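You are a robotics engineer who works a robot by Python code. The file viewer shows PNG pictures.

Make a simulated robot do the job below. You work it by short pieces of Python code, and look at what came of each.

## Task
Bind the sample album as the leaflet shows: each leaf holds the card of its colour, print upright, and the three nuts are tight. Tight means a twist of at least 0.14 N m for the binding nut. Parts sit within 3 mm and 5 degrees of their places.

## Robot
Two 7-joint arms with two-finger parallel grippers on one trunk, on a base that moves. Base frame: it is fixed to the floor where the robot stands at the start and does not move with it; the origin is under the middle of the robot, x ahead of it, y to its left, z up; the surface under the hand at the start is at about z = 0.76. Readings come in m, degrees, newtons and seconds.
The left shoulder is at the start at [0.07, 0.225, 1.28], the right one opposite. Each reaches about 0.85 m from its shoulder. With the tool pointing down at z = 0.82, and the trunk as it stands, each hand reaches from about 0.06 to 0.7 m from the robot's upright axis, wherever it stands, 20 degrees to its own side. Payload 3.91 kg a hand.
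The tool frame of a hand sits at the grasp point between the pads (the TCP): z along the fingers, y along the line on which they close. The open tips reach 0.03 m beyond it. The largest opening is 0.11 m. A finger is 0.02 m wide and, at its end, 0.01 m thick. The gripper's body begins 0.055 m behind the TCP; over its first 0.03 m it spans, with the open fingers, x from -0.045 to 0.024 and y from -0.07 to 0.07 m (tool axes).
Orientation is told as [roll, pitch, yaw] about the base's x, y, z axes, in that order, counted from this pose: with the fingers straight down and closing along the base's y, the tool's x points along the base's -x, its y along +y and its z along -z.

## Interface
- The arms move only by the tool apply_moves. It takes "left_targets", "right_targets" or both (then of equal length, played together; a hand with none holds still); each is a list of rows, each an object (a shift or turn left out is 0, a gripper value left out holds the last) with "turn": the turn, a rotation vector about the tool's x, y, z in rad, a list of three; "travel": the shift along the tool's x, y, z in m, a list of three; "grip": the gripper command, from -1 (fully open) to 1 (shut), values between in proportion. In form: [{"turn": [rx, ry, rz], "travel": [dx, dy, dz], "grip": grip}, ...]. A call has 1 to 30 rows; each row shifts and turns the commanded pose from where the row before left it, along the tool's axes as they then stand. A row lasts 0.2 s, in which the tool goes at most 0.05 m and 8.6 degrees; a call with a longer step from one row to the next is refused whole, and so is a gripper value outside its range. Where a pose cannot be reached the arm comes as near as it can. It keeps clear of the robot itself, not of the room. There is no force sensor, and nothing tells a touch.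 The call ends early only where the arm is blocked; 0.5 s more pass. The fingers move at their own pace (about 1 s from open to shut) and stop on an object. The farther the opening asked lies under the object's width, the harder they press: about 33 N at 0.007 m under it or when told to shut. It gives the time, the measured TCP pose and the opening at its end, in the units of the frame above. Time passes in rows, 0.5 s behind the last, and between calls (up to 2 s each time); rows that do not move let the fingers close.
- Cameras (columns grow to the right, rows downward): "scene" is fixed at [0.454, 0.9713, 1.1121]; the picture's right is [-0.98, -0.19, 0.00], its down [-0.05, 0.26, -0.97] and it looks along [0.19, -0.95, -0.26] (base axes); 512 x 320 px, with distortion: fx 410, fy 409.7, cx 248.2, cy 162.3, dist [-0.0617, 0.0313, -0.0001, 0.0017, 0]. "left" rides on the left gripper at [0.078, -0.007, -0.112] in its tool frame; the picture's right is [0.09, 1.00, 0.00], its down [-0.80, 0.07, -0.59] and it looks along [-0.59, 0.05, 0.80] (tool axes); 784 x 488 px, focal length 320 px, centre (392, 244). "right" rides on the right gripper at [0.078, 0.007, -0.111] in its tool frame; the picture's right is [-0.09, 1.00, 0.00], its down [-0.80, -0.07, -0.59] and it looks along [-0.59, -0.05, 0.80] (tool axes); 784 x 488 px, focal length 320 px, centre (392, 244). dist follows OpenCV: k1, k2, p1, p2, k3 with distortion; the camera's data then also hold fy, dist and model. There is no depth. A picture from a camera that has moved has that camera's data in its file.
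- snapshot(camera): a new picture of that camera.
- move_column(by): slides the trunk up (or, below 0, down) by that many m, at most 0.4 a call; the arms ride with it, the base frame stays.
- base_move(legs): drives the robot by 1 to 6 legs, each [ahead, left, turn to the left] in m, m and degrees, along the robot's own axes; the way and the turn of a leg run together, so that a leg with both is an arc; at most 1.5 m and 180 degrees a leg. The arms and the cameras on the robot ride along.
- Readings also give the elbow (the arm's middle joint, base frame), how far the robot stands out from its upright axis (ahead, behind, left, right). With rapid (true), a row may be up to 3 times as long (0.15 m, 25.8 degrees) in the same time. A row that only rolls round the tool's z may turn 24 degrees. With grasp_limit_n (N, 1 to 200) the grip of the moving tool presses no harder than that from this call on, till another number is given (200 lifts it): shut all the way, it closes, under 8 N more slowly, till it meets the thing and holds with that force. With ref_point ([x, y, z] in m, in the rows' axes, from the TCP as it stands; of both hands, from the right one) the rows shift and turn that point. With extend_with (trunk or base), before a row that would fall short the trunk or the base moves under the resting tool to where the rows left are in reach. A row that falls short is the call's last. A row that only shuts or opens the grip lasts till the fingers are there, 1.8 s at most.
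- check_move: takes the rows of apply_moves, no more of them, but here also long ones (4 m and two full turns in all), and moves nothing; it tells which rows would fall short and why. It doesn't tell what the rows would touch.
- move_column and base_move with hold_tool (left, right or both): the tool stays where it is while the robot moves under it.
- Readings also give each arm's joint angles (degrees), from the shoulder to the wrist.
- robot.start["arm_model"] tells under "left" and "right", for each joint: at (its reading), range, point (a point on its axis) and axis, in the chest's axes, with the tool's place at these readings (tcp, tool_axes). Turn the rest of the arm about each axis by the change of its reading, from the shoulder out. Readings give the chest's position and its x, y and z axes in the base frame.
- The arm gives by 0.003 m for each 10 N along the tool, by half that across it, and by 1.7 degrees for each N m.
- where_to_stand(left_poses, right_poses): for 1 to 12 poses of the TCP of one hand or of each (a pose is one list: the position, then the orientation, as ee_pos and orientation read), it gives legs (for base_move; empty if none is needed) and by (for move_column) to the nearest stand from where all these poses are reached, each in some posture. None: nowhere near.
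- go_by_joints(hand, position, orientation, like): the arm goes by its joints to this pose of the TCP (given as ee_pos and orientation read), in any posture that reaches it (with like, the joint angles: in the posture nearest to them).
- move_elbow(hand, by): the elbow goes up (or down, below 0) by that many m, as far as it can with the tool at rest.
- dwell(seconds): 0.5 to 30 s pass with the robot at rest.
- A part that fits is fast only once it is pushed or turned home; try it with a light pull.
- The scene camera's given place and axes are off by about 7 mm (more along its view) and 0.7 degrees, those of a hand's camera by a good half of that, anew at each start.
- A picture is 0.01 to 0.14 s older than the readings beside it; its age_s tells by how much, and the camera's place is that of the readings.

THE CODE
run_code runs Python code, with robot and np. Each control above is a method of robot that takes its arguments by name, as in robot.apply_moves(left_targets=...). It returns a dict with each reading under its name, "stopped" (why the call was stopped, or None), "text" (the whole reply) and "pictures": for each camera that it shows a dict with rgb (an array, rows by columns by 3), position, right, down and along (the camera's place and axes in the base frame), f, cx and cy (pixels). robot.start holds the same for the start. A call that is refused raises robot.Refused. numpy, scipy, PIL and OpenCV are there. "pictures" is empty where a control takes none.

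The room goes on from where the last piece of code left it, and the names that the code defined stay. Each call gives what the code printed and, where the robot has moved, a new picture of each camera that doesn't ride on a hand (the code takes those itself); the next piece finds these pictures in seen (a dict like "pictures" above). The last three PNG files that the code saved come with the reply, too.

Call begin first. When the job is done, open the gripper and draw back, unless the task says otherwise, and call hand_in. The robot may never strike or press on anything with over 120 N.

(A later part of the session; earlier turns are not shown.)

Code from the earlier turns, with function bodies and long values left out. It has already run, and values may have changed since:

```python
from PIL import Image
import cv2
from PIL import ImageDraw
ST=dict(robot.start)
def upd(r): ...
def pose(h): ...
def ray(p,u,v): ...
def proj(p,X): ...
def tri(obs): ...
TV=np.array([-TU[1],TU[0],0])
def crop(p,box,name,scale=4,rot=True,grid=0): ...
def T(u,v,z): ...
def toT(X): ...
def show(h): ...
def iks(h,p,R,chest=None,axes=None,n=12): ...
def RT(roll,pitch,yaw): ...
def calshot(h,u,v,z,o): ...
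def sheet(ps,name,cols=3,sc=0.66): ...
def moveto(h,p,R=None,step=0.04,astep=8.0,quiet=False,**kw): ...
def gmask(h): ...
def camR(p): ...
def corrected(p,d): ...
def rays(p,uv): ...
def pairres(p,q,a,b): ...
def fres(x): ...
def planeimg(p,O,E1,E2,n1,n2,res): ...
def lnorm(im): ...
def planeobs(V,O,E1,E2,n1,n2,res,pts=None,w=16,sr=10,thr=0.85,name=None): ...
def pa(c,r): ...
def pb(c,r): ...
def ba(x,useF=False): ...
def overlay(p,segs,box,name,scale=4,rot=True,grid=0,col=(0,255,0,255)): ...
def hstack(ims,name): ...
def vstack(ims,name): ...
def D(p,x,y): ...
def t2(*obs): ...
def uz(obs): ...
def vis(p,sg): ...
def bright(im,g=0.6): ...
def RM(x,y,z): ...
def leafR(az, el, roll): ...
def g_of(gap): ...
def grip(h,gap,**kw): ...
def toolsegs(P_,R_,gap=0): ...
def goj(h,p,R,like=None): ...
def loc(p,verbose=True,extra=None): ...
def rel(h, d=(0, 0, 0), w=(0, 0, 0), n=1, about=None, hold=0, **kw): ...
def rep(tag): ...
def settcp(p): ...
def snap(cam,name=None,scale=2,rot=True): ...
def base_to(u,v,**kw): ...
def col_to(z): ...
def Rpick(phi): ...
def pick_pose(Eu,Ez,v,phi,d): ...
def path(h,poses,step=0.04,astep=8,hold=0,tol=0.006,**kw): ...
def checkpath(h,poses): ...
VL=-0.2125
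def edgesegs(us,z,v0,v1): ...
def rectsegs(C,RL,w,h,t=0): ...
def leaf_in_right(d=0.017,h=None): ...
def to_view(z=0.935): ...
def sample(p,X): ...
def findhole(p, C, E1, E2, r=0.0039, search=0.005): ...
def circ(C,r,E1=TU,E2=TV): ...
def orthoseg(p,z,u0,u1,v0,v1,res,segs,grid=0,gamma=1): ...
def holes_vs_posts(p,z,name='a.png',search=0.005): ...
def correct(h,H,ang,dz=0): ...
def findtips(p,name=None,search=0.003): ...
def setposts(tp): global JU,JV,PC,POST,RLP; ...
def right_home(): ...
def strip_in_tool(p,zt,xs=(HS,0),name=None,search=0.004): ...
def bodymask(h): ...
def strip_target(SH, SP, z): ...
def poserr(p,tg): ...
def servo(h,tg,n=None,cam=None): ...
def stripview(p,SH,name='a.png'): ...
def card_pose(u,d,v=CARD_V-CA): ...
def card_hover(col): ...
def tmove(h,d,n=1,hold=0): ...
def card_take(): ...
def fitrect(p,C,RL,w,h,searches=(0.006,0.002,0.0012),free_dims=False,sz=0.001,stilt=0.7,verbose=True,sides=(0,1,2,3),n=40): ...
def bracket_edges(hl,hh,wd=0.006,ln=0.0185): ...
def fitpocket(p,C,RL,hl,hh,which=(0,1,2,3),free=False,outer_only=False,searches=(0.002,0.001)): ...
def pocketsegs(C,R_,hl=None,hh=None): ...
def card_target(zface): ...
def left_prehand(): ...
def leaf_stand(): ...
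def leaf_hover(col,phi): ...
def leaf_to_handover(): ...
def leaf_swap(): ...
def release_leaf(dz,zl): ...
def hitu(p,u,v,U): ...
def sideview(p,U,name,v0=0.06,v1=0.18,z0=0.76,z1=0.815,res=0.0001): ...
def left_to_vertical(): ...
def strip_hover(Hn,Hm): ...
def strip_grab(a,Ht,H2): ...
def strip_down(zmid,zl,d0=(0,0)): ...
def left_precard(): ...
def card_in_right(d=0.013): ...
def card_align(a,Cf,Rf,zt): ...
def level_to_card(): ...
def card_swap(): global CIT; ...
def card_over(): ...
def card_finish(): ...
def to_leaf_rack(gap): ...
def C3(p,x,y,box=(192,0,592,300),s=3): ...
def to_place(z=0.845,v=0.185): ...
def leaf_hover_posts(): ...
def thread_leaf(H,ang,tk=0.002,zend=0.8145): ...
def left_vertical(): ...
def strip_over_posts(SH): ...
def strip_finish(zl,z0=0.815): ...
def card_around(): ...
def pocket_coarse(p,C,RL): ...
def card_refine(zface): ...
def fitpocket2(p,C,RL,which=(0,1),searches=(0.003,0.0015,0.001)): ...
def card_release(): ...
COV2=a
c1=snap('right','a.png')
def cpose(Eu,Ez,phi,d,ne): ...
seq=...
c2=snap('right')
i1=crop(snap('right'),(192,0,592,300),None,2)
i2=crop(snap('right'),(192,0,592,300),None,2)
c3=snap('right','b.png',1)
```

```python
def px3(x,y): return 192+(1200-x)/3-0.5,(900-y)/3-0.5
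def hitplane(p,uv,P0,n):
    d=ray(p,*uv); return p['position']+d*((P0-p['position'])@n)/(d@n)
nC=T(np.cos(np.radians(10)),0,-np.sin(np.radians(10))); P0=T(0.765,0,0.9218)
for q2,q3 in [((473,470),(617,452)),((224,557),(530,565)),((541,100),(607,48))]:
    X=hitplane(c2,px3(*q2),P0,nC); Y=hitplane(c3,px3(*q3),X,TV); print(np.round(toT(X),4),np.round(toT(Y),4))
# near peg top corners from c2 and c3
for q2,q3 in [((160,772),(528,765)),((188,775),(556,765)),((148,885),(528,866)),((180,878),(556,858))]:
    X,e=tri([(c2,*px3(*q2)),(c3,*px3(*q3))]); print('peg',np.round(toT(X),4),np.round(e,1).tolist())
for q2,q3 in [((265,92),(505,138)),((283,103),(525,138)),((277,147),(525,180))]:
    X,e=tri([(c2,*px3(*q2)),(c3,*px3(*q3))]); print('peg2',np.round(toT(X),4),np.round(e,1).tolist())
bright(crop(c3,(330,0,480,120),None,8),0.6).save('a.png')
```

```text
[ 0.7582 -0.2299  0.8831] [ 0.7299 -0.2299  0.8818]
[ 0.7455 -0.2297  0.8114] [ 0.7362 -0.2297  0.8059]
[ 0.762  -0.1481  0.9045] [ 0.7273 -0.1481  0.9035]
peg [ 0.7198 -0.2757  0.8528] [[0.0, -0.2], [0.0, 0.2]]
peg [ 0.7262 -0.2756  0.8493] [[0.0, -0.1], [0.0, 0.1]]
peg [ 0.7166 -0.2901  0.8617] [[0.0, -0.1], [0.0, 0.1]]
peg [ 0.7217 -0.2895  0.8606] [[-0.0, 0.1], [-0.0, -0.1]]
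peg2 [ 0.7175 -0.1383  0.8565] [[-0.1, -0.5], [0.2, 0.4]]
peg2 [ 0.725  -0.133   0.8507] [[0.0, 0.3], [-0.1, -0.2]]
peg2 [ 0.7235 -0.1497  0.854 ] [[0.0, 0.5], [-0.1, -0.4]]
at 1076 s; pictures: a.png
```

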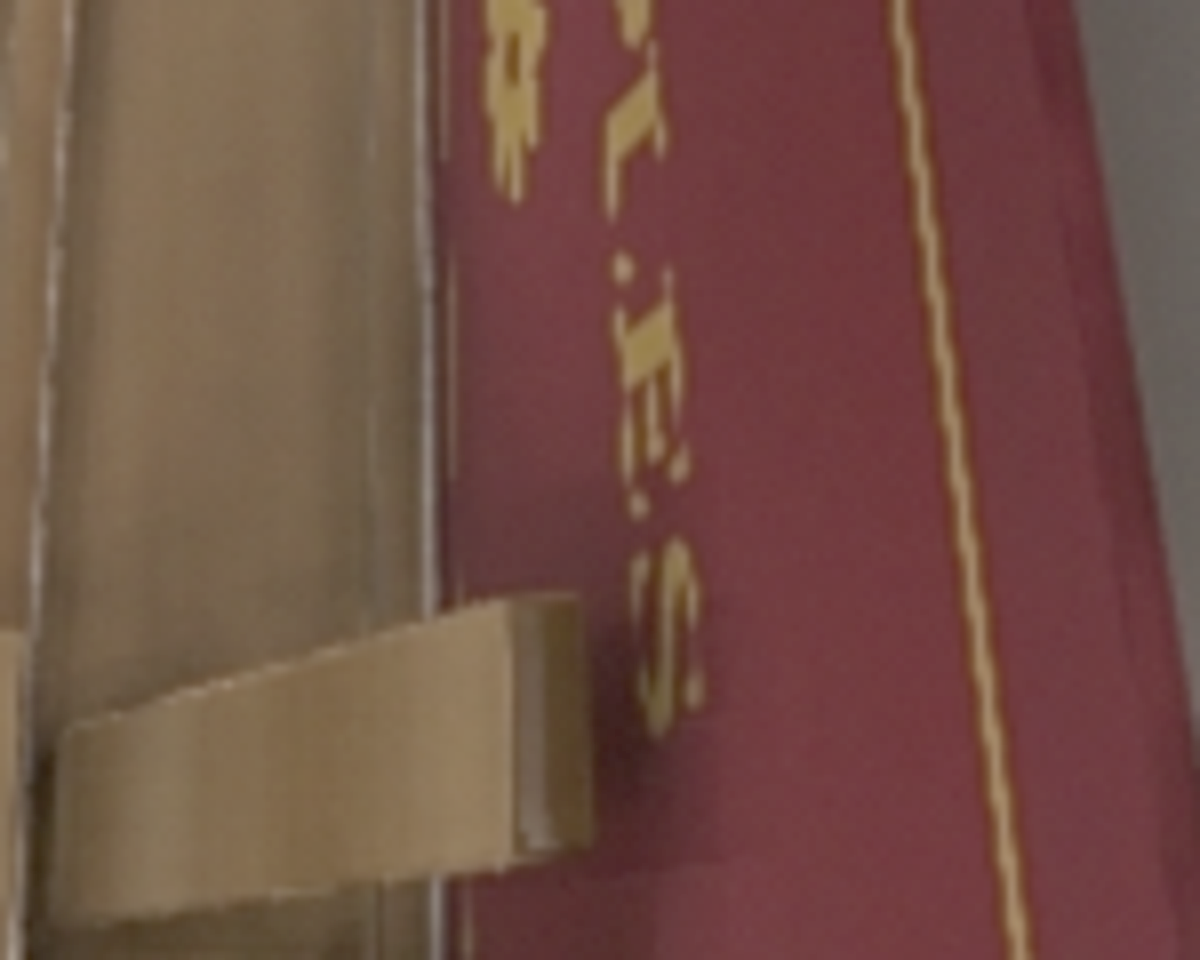

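```python
path('right',[cpose(0.7315,0.9235,29,0.019,0.0046)],step=0.004,astep=2,hold=3)
c4=snap('right','b.png',1)
overlay(c4,edgesegs([0.7315],0.9235,-0.326,-0.10)+edgesegs([0.739],0.768,-0.326,-0.10)+toolsegs(*c4['tcp'],0.03),(192,0,592,300),'a.png',3)
```

```text
right T [ 0.7218 -0.2131  0.932 ] [-29.1, 0.0, 71.5] gap 0.0297 q [94.6, 33.1, -118.9, 82.9, -45.7, -15.9, 49.8] stop None
at 1078 s; pictures: scene, b.png, a.png
```

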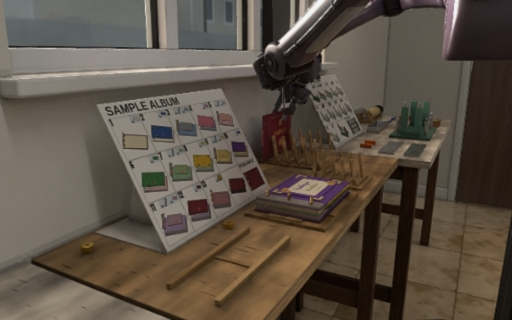

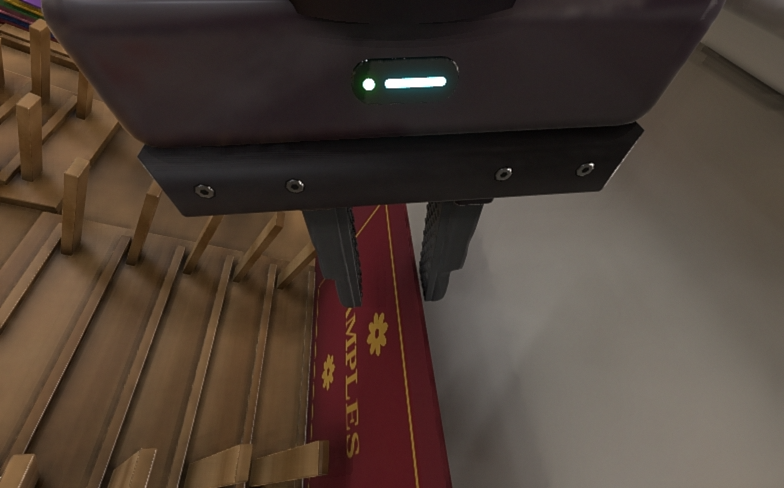

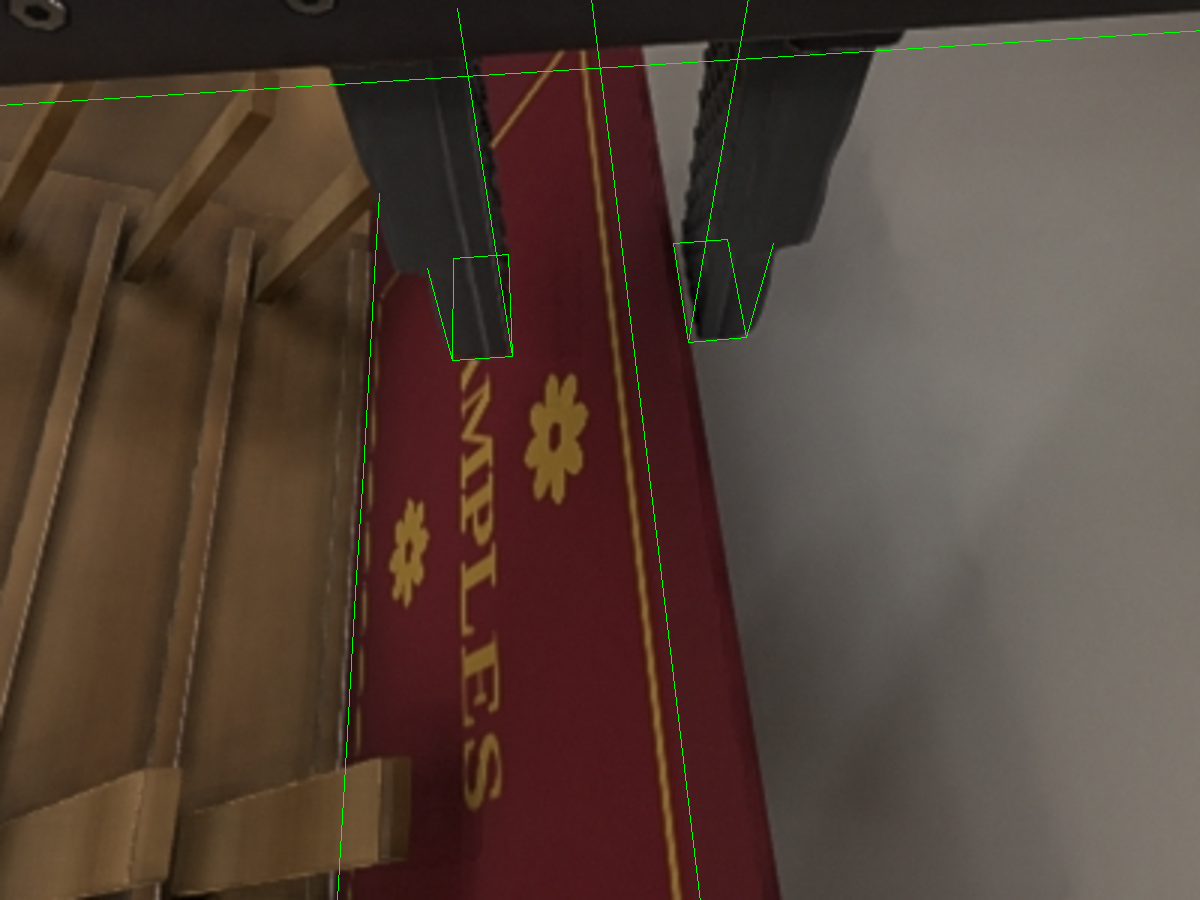

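```python
path('right',[cpose(0.7415,0.9238,35,0.018,0.0063)],step=0.004,astep=2,hold=2)
i1=crop(snap('right'),(192,0,592,300),None,2)
grip('right',0,grasp_limit_n=12); upd(robot.dwell(seconds=0.5)); print(ST['right_finger_gap'])
i2=crop(snap('right'),(192,0,592,300),None,2)
assert 0.008<ST['right_finger_gap']<0.024
path('right',[cpose(0.7415,0.940,36,0.018,0.0063)],step=0.003,astep=2,hold=3)
c5=snap('right'); i3=crop(c5,(192,0,592,300),None,2)
hstack([i1,i2],'a.png'); overlay(c5,edgesegs([0.7415],0.940,-0.326,-0.10)+edgesegs([0.742],0.784,-0.326,-0.10),(192,0,592,300),'b.png',3)
```

```text
right T [ 0.7291 -0.2136  0.9304] [-34.7, 0.2, 72.0] gap 0.0297 q [93.7, 34.5, -119.9, 84.9, -39.9, -21.6, 48.0] stop None
right gap 0.0156
0.0156
right T [ 0.7308 -0.212   0.9453] [-36.4, 0.1, 71.8] gap 0.0001 q [94.9, 35.7, -119.1, 87.1, -40.4, -23.3, 48.2] stop None
at 1084 s; pictures: scene, a.png, b.png
```

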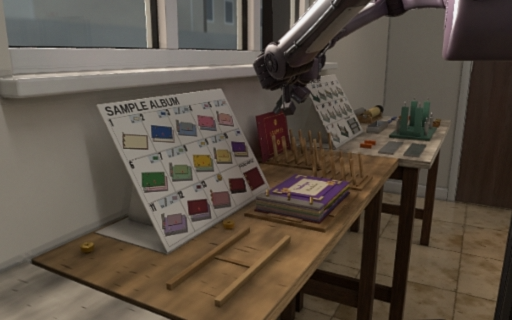

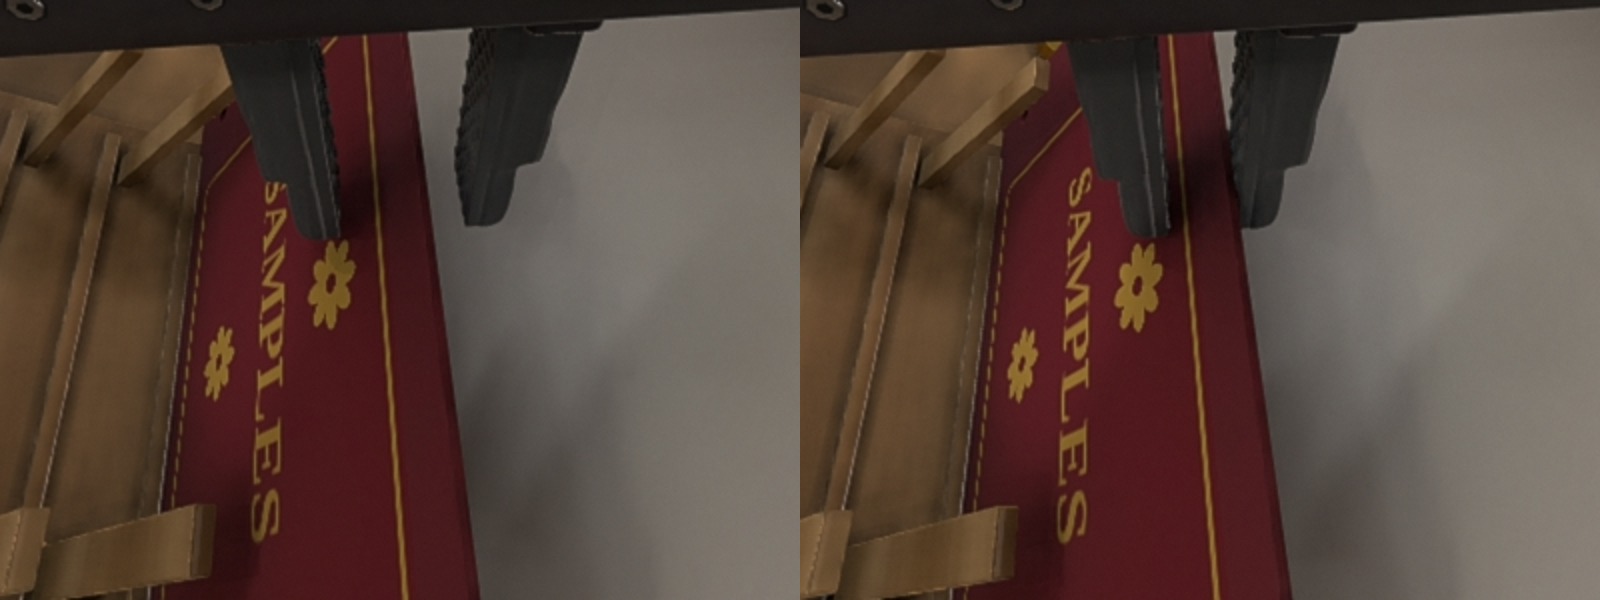

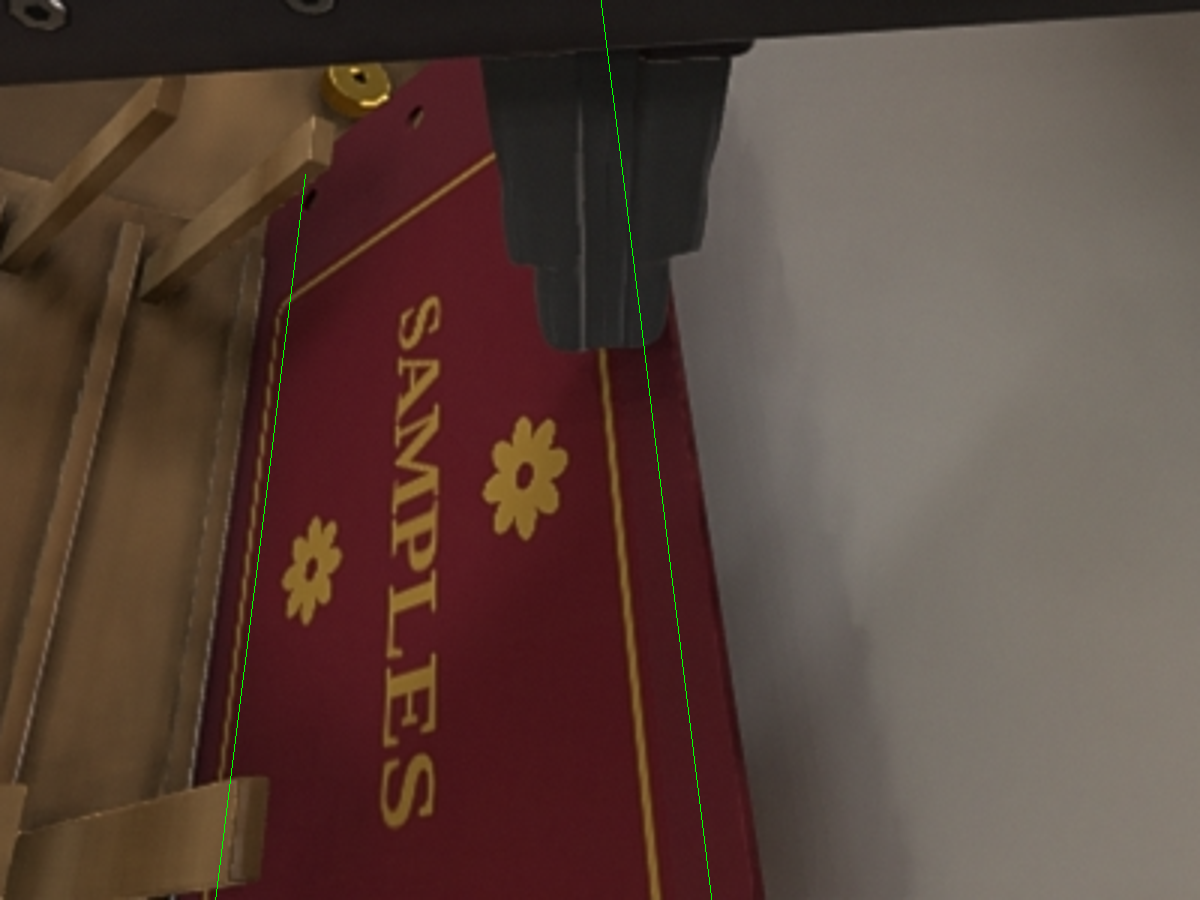

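```python
path('right',[cpose(0.7657,0.925,40,-0.035,0.008)],step=0.015)
grip('right',0.02,grasp_limit_n=200)
path('right',[pick_pose(0.64,0.99,VL,25,0),(T(0.52,-0.10,1.0),RT(0,0,90))],hold=3)
grip('left',0.11); show('left')
b=snap('left','b.png')
P_,R_=pose('right')
# ortho view in the right tool's y-z plane
res=0.0003; Z,Y=np.meshgrid(np.arange(-0.30,0.04,res),np.arange(-0.12,0.12,res),indexing='ij')
X=P_+Y[...,None]*R_[:,1]+Z[...,None]*R_[:,2]; uv=proj(b,X).astype(np.float32)
im=bright(Image.fromarray(cv2.remap(b['rgb'],uv[...,0],uv[...,1],cv2.INTER_CUBIC)),0.7); d=ImageDraw.Draw(im,'RGBA')
for z in np.arange(-0.30,0.04,0.02): r=(z+0.30)/res; d.line([(0,r),(im.width,r)],fill=(0,255,255,70)); d.text((2,r),f'{z:.2f}',fill=(0,255,255,255))
for y in np.arange(-0.12,0.12,0.02): c=(y+0.12)/res; d.line([(c,0),(c,im.height)],fill=(0,255,255,70)); d.text((c,2),f'{y:.2f}',fill=(0,255,255,255))
im.save('a.png'); print(toT(R_[:,1]),toT(b['position']))
```

```text
right T [ 0.7176 -0.2127  0.9677] [-39.9, -0.1, 71.5] gap 0.0001 q [97.8, 39.3, -119.5, 94.3, -40.3, -28.2, 49.9] stop None
right gap 0.0201
right T [ 0.5189 -0.0993  0.9995] [-0.1, -0.1, 71.8] gap 0.0201 q [107.6, 23.8, -113.7, 106.5, -69.5, 10.6, 82.1] stop None
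left gap 0.1095
left T [0.5124 0.0982 1.082 ] [-129.9, -89.6, 21.3] gap 0.1095 q [75.2, 72.2, -107.2, 107.8, 8.5, 55.8, 65.8] stop None
[-0.99999696 -0.00174228 -0.00174533] [0.50488103 0.21015345 1.00692069]
at 1090 s; pictures: scene, b.png, a.png
```

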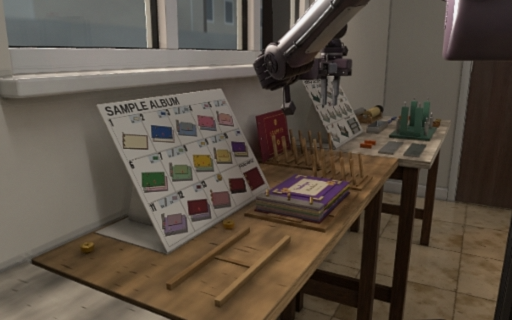

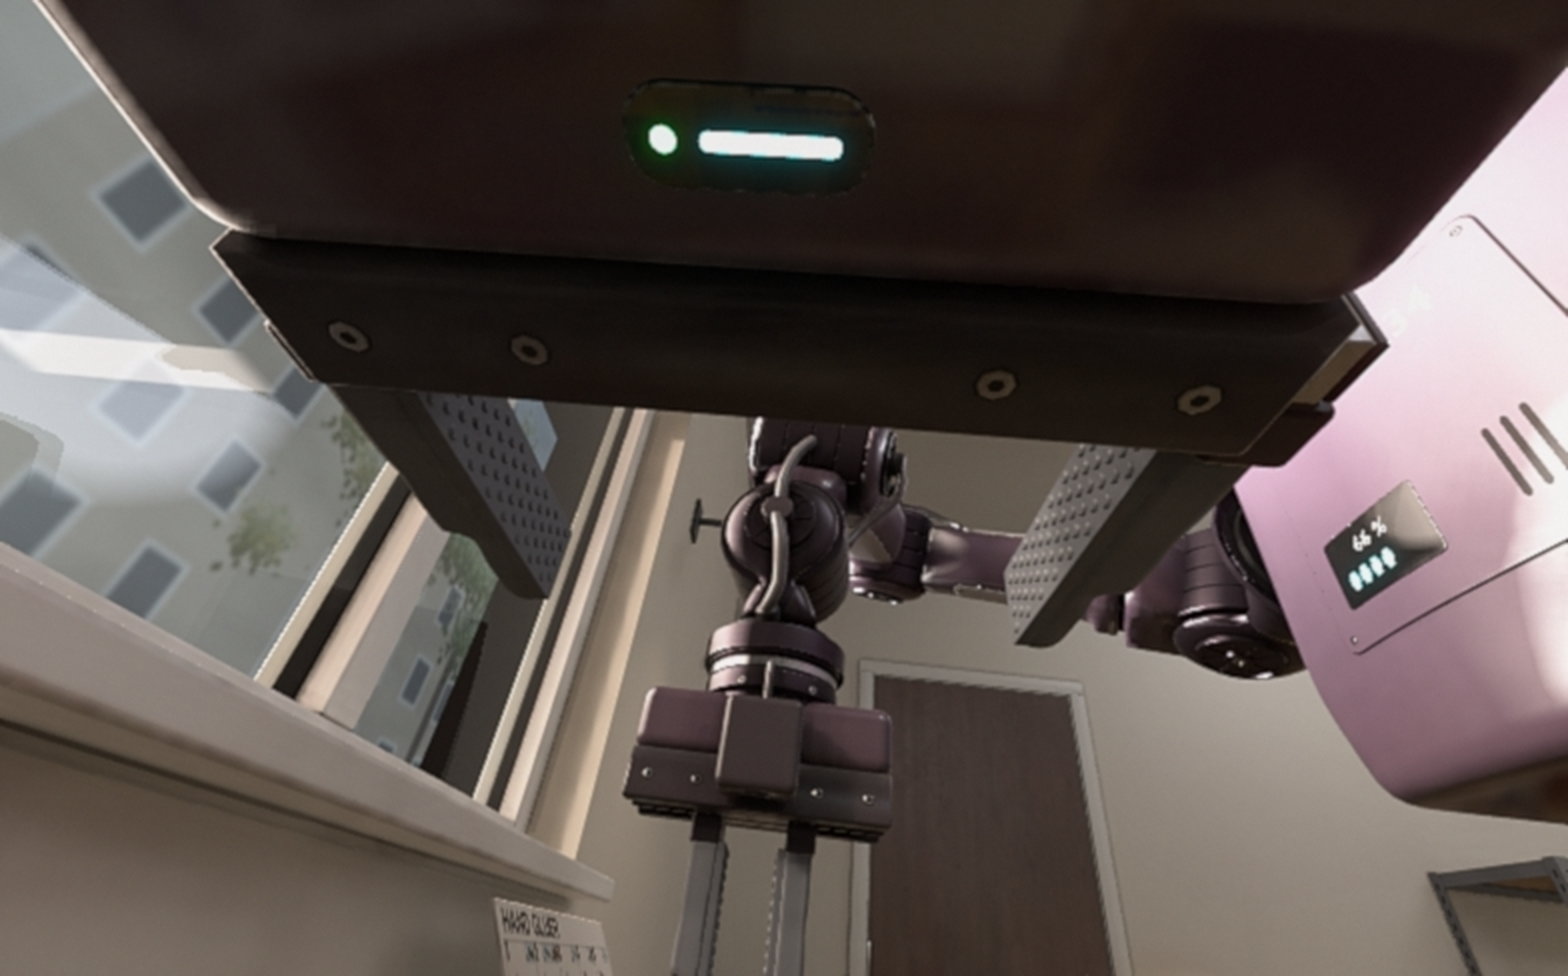

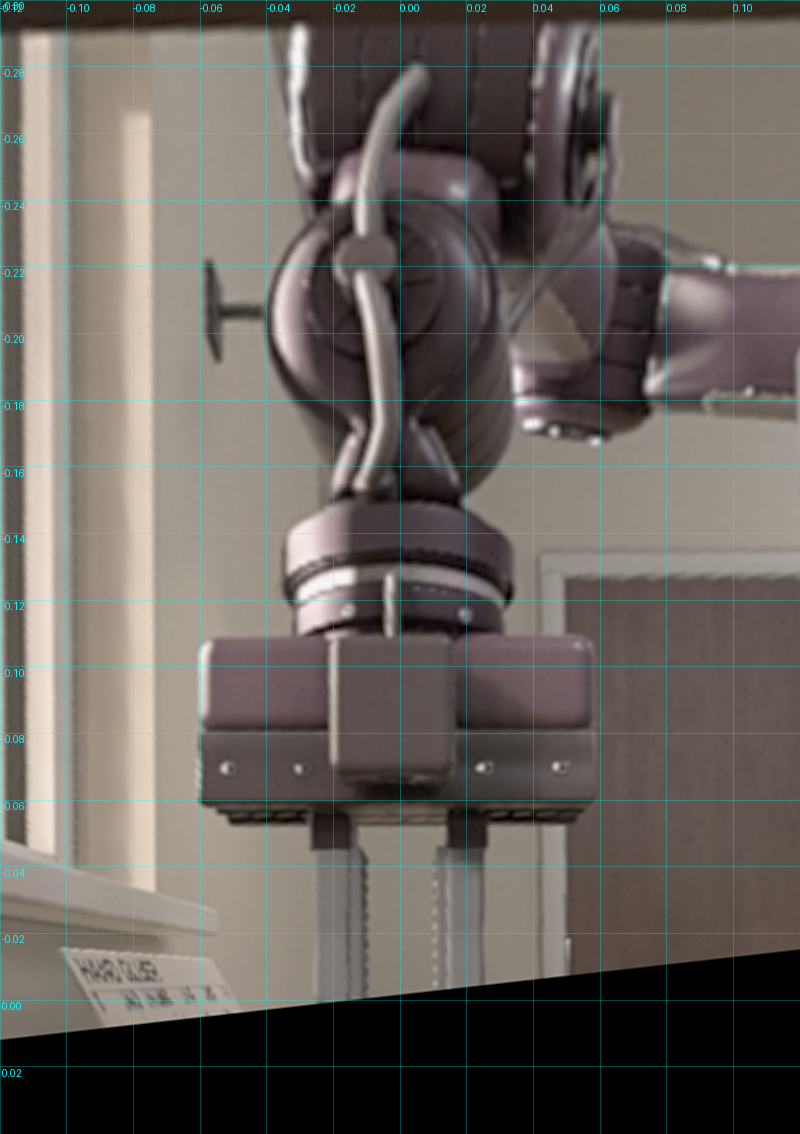

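```python
def ray2(p,x,y):
    d=toT(ray(*D(p,x,y))); c=toT(p['position']); return c[[0,2]],d[[0,2]]/np.linalg.norm(d[[0,2]])
def isect(*rs):
    A=np.array([[-d[1],d[0]] for c,d in rs]); bb=np.array([[-d[1],d[0]]@c for c,d in rs]); return np.round(np.linalg.lstsq(A,bb,rcond=None)[0],4)
print('lower',isect(ray2(b,0,688),ray2(c1,1385,975)),isect(ray2(b,300,790),ray2(c1,1080,395)))
print('upper',isect(ray2(b,0,543),ray2(c1,1568,880)),isect(ray2(b,300,708),ray2(c1,1210,378)))
SILLB=b
ims=[]
for p_,box in [(b,(470,0,784,250)),(c1,(0,0,314,300)),(c2,(0,150,250,400)),(c3,(0,250,250,488))]:
    ims.append(overlay(p_,edgesegs([0.75],1.05,-0.6,0.2)+edgesegs([0.75],1.083,-0.6,0.2),box,None,2))
hstack(ims[:2],'a.png')
bright(crop(c1,(480,150,660,260),None,8,grid=10),0.7).save('b.png')
```

```text
lower [0.7637 1.0502] [0.7552 1.0506]
upper [0.7427 1.0799] [0.7441 1.0795]
at 1090 s; pictures: a.png, b.png
```

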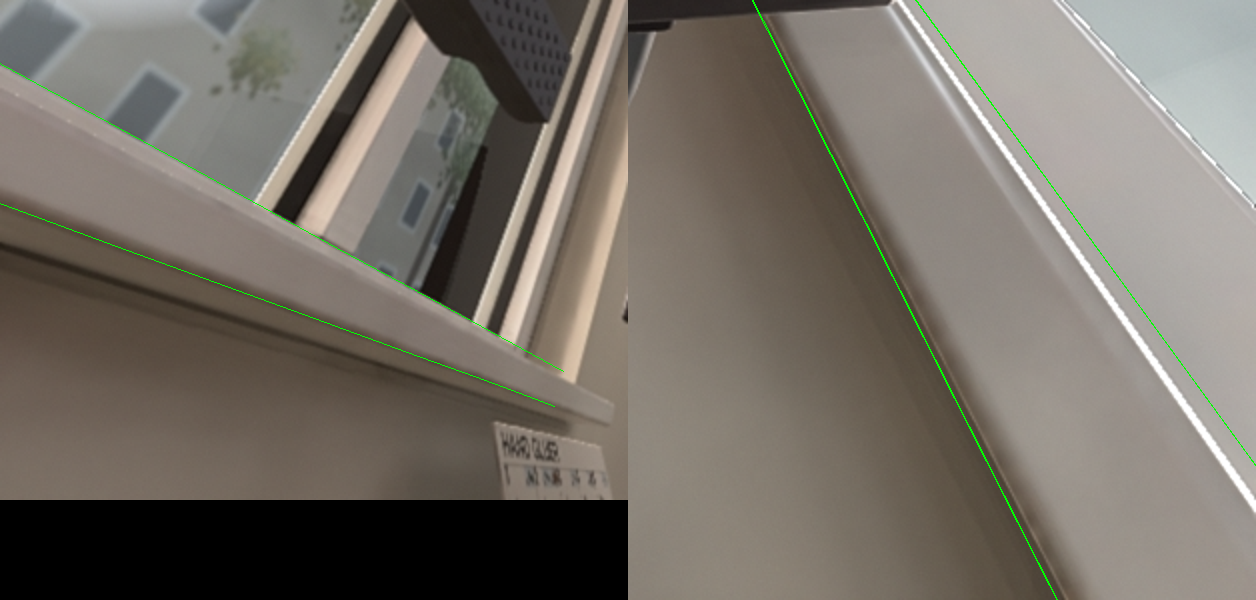

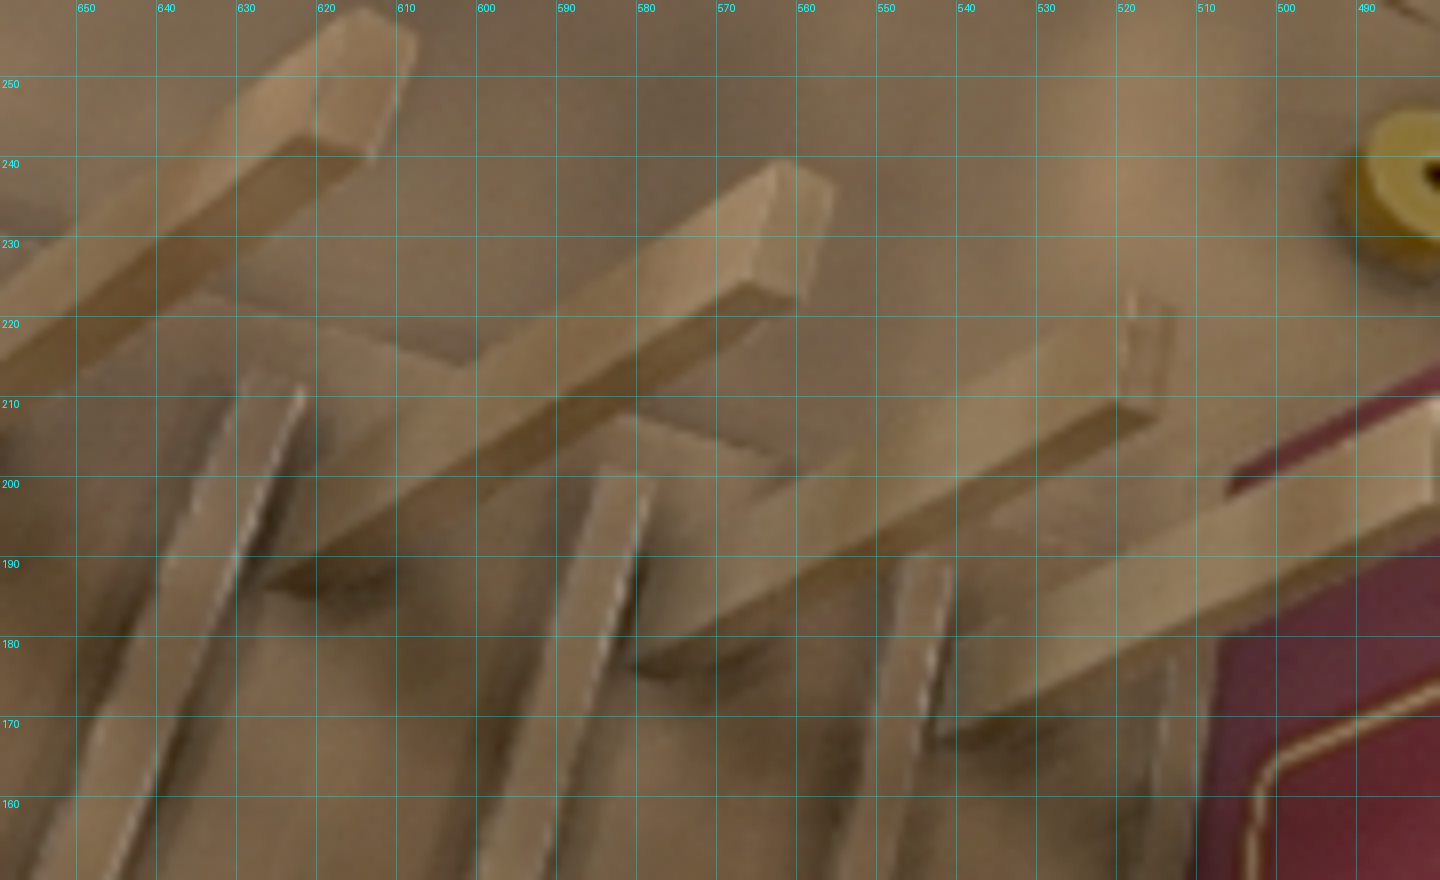

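```python
print('upper',isect(ray2(c1,1568,880),ray2(COV2,2*783,2*425)),isect(ray2(c1,1210,378),ray2(COV2,2*567,2*195)))
print('lower',isect(ray2(c1,1385,975),ray2(COV2,2*745,2*487)),isect(ray2(c1,1080,395),ray2(COV2,2*527,2*195)))
overlay(COV2,edgesegs([0.744],1.05,-0.6,0.2)+edgesegs([0.744],1.083,-0.6,0.2),(0,0,392,330),'a.png',3)
PROF=np.array([(0.03,0.025),(-0.055,0.04),(-0.055,0.055),(-0.101,0.055),(-0.142,0.036),(-0.24,0.038)])
def sillclear(P_,R_):
    out=[]
    for sy in(-1,1):
        pts=np.concatenate([np.linspace(a_,b_,20) for a_,b_ in zip(PROF[:-1],PROF[1:])]); X=toT(P_+pts[:,:1]*R_[:,2]+sy*pts[:,1:]*R_[:,1])
        du=np.maximum(0.743-X[:,0],0); dz=np.maximum(np.maximum(1.049-X[:,2],X[:,2]-1.084),0); out.append(np.hypot(du,dz).min())
    return round(min(out)*1000,1)
SEQ1=[(0.7665,0.9218,45,-0.035,0.008),(0.7665,0.9218,45,0.009,0.008),(0.757,0.9228,41,0.013,0.0125),(0.746,0.9235,36,0.018,0.0125),(0.744,0.9237,30,0.028,0.0125),(0.7435,0.9237,20,0.038,0.0125),(0.742,0.9238,20,0.038,0.0072)]
SEQ2=[(0.7415,0.929,20,0.038,0.007),(0.729,0.933,20,0.038,0.005),(0.717,0.937,20,0.038,0.0035),(0.706,0.946,20,0.038,0.002),(0.694,0.955,20,0.038,0)]
for s_ in SEQ1+SEQ2: print(s_,sillclear(*cpose(*s_)))
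checkpath('right',[pick_pose(0.64,0.99,VL,25,0)]+[cpose(*s_) for s_ in SEQ1+SEQ2])
```

```text
upper [0.7854 1.0812] [0.7564 1.0798]
lower [0.7871 1.0469] [0.7516 1.0511]
(0.7665, 0.9218, 45, -0.035, 0.008) 29.6
(0.7665, 0.9218, 45, 0.009, 0.008) 26.3
(0.757, 0.9228, 41, 0.013, 0.0125) 29.7
(0.746, 0.9235, 36, 0.018, 0.0125) 28.8
(0.744, 0.9237, 30, 0.028, 0.0125) 20.2
(0.7435, 0.9237, 20, 0.038, 0.0125) 10.4
(0.742, 0.9238, 20, 0.038, 0.0072) 6.6
(0.7415, 0.929, 20, 0.038, 0.007) 3.2
(0.729, 0.933, 20, 0.038, 0.005) 7.3
(0.717, 0.937, 20, 0.038, 0.0035) 11.7
(0.706, 0.946, 20, 0.038, 0.002) 17.0
(0.694, 0.955, 20, 0.038, 0) 23.2
every row is in reach
at 1090 s; pictures: scene, a.png
```

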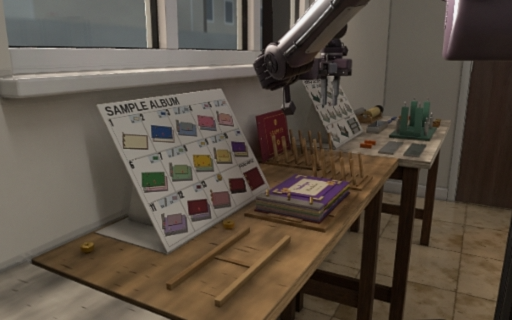

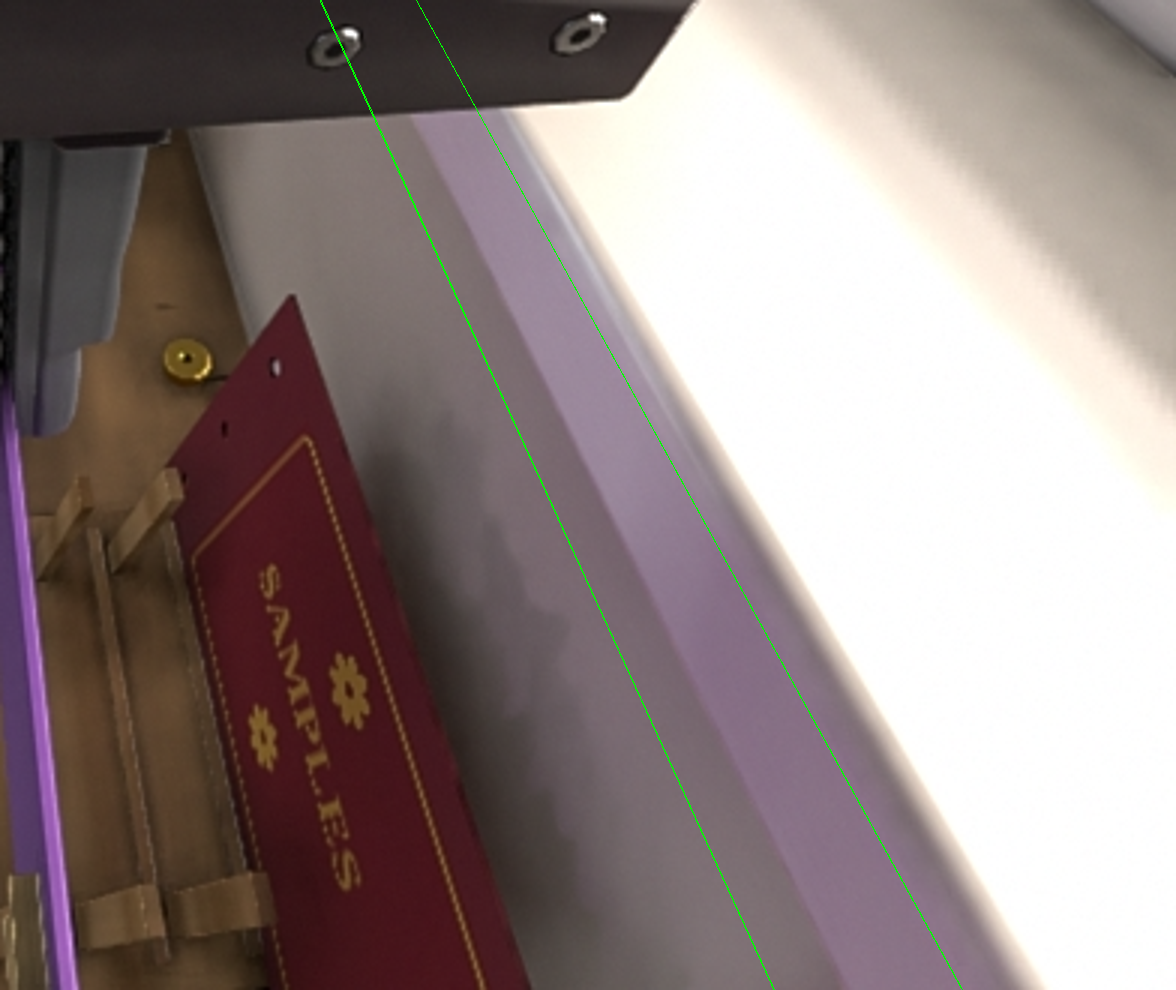

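```python
path('right',[(T(0.55,-0.2,1.02),RT(0,0,90),0.03),pick_pose(0.64,0.99,VL,25,0),cpose(*SEQ1[0])])
path('right',[cpose(0.7665,0.9218,45,-0.012,0.008)],step=0.012,hold=3)
c2b=snap('right'); i1=overlay(c2b,edgesegs([0.7665],0.9218,-0.326,-0.10)+toolsegs(*c2b['tcp'],0.03),(192,0,592,300),'a.png',3)
```

```text
right T [ 0.7169 -0.2141  0.9615] [-44.7, 0.0, 71.5] gap 0.03 q [99.8, 38.9, -125.9, 96.9, -32.7, -33.1, 50.4] stop None
right T [ 0.7306 -0.2123  0.9459] [-44.9, 0.0, 72.0] gap 0.03 q [95.0, 38.1, -122.8, 92.1, -30.6, -32.5, 45.9] stop None
at 1094 s; pictures: scene, a.png
```

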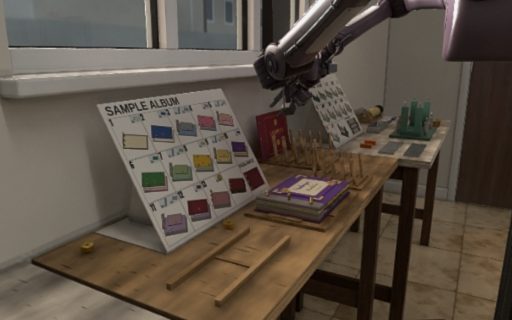

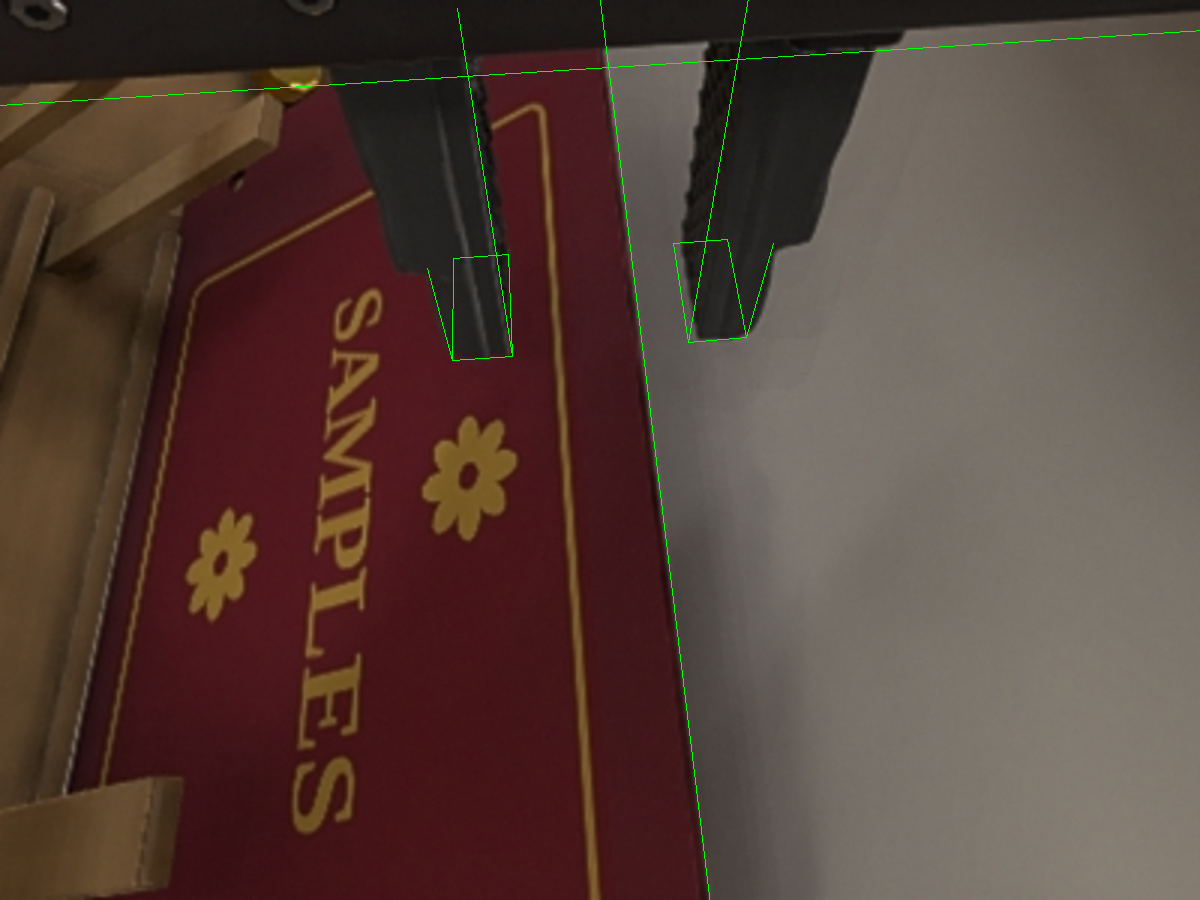

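```python
path('right',[cpose(*s_) for s_ in SEQ1[1:4]],step=0.005,astep=2,hold=1)
path('right',[cpose(*s_) for s_ in SEQ1[4:]],step=0.003,astep=1.5,hold=3); print(toT(cpose(*SEQ1[-1])[0]))
c6=snap('right','b.png',1)
overlay(c6,edgesegs([0.742],0.9238,-0.326,-0.10)+edgesegs([0.739],0.768,-0.326,-0.10)+toolsegs(*c6['tcp'],0.03),(192,0,592,300),'a.png',3)
```

```text
right T [ 0.7287 -0.2122  0.927 ] [-36.1, 0.2, 71.8] gap 0.03 q [93.0, 35.0, -119.6, 85.9, -38.9, -23.9, 47.7] stop None
right T [ 0.7383 -0.2137  0.9132] [-20.2, 0.2, 71.5] gap 0.03 q [91.9, 25.6, -117.9, 68.2, -51.1, -3.5, 46.4] stop None
[ 0.73797037 -0.2125      0.91381991]
at 1100 s; pictures: scene, b.png, a.png
```

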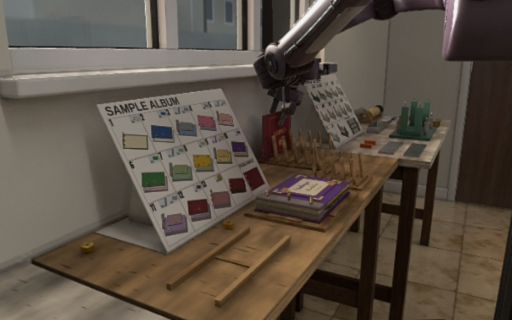

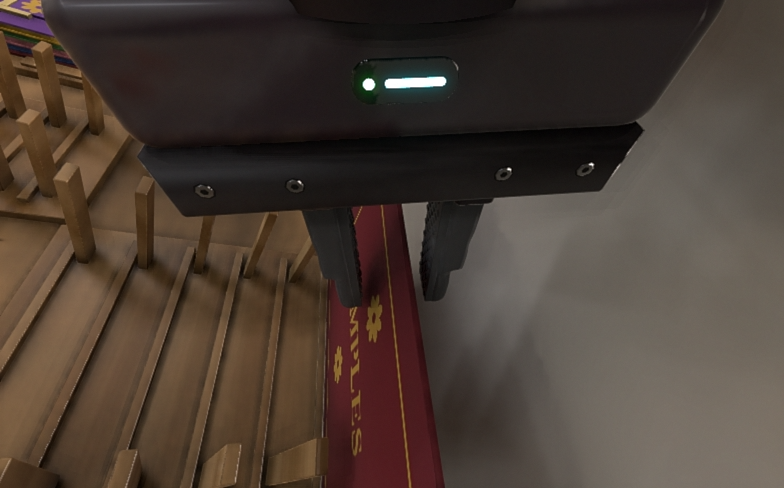

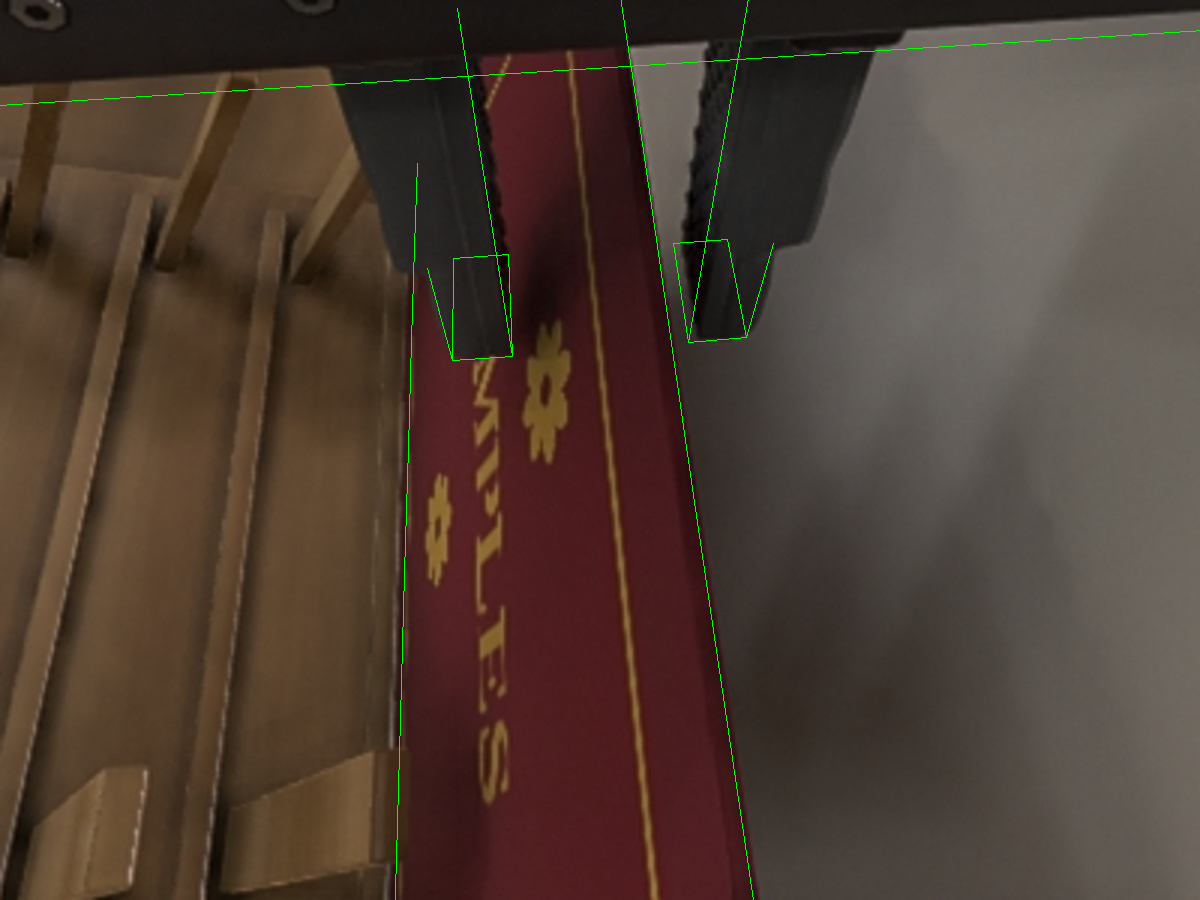

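```python
grip('right',0,grasp_limit_n=20); upd(robot.dwell(seconds=0.5)); show('right')
i1=crop(snap('right'),(292,0,492,300),None,3)
assert 0.008<ST['right_finger_gap']<0.022
path('right',[cpose(0.742,0.930,20,0.038,0.007)],step=0.002,hold=3)
c7=snap('right'); i2=crop(c7,(292,0,492,300),None,3); hstack([i1,i2],'a.png')
```

```text
right gap 0.0158
right T [ 0.7354 -0.2114  0.9146] [-18.8, -0.3, 71.7] gap 0.0156 q [91.8, 25.3, -117.7, 67.1, -52.0, -1.7, 45.8] stop None
right T [ 0.7358 -0.2137  0.9164] [-19.3, 0.0, 71.5] gap 0.0157 q [92.2, 25.7, -117.5, 67.8, -52.2, -2.3, 46.0] stop None
at 1103 s; pictures: scene, a.png
```

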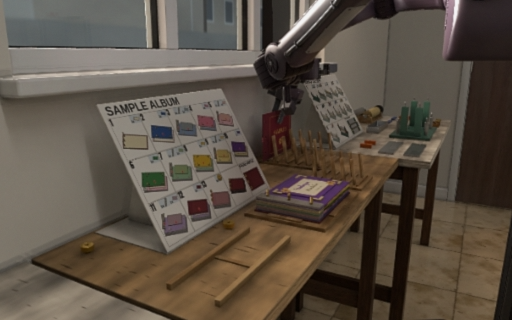

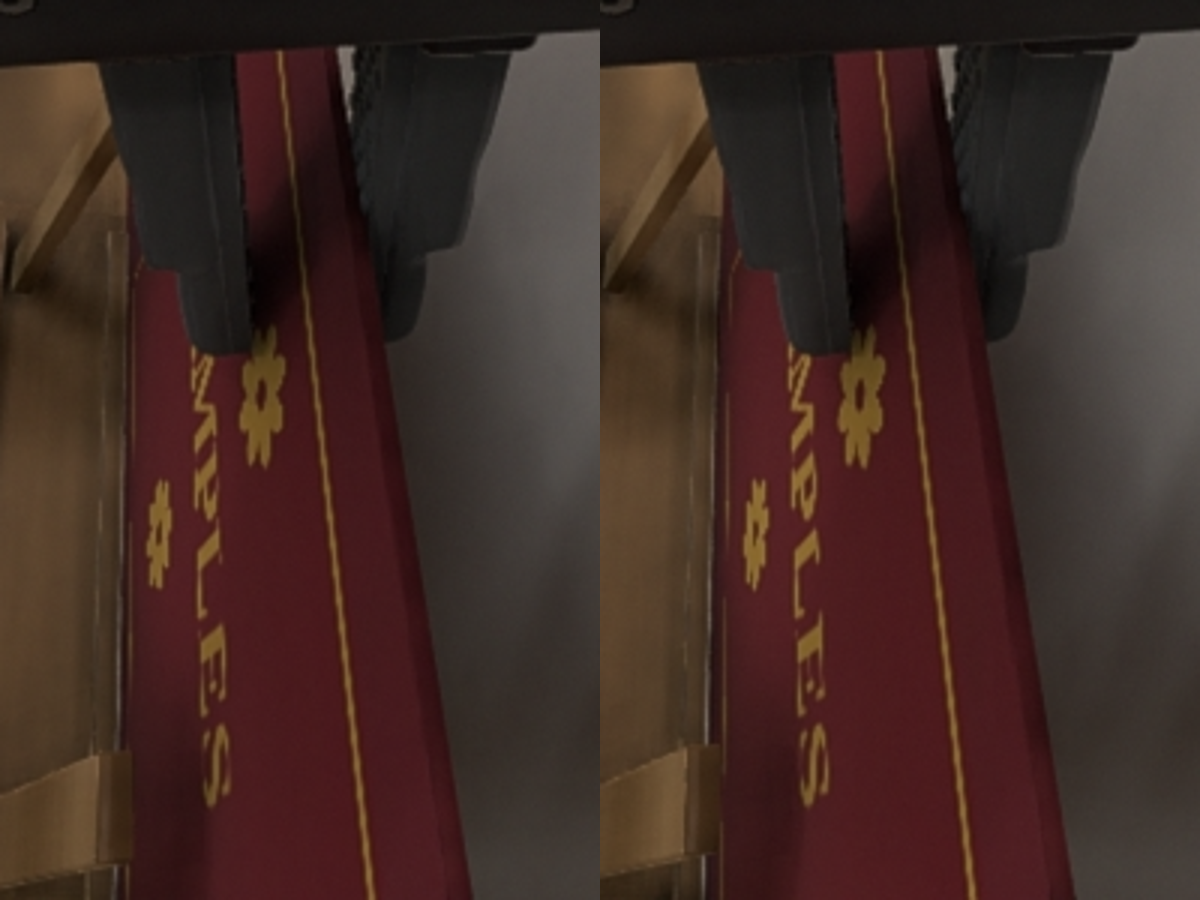

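```python
path('right',[cpose(0.747,0.9262,21.5,0.038,0.007),cpose(0.7465,0.932,21.5,0.038,0.007)],step=0.0015,hold=3); print(toT(cpose(0.7465,0.932,21.5,0.038,0.007)[0]))
c7=snap('right'); i3=crop(c7,(292,0,492,300),None,3); hstack([i2,i3],'a.png')
```

```text
right T [ 0.7434 -0.2125  0.9227] [-21.3, 0.4, 71.9] gap 0.0193 q [92.4, 25.9, -117.4, 68.2, -51.2, -4.0, 45.6] stop None
[ 0.74291909 -0.2125      0.92199115]
at 1106 s; pictures: scene, a.png
```

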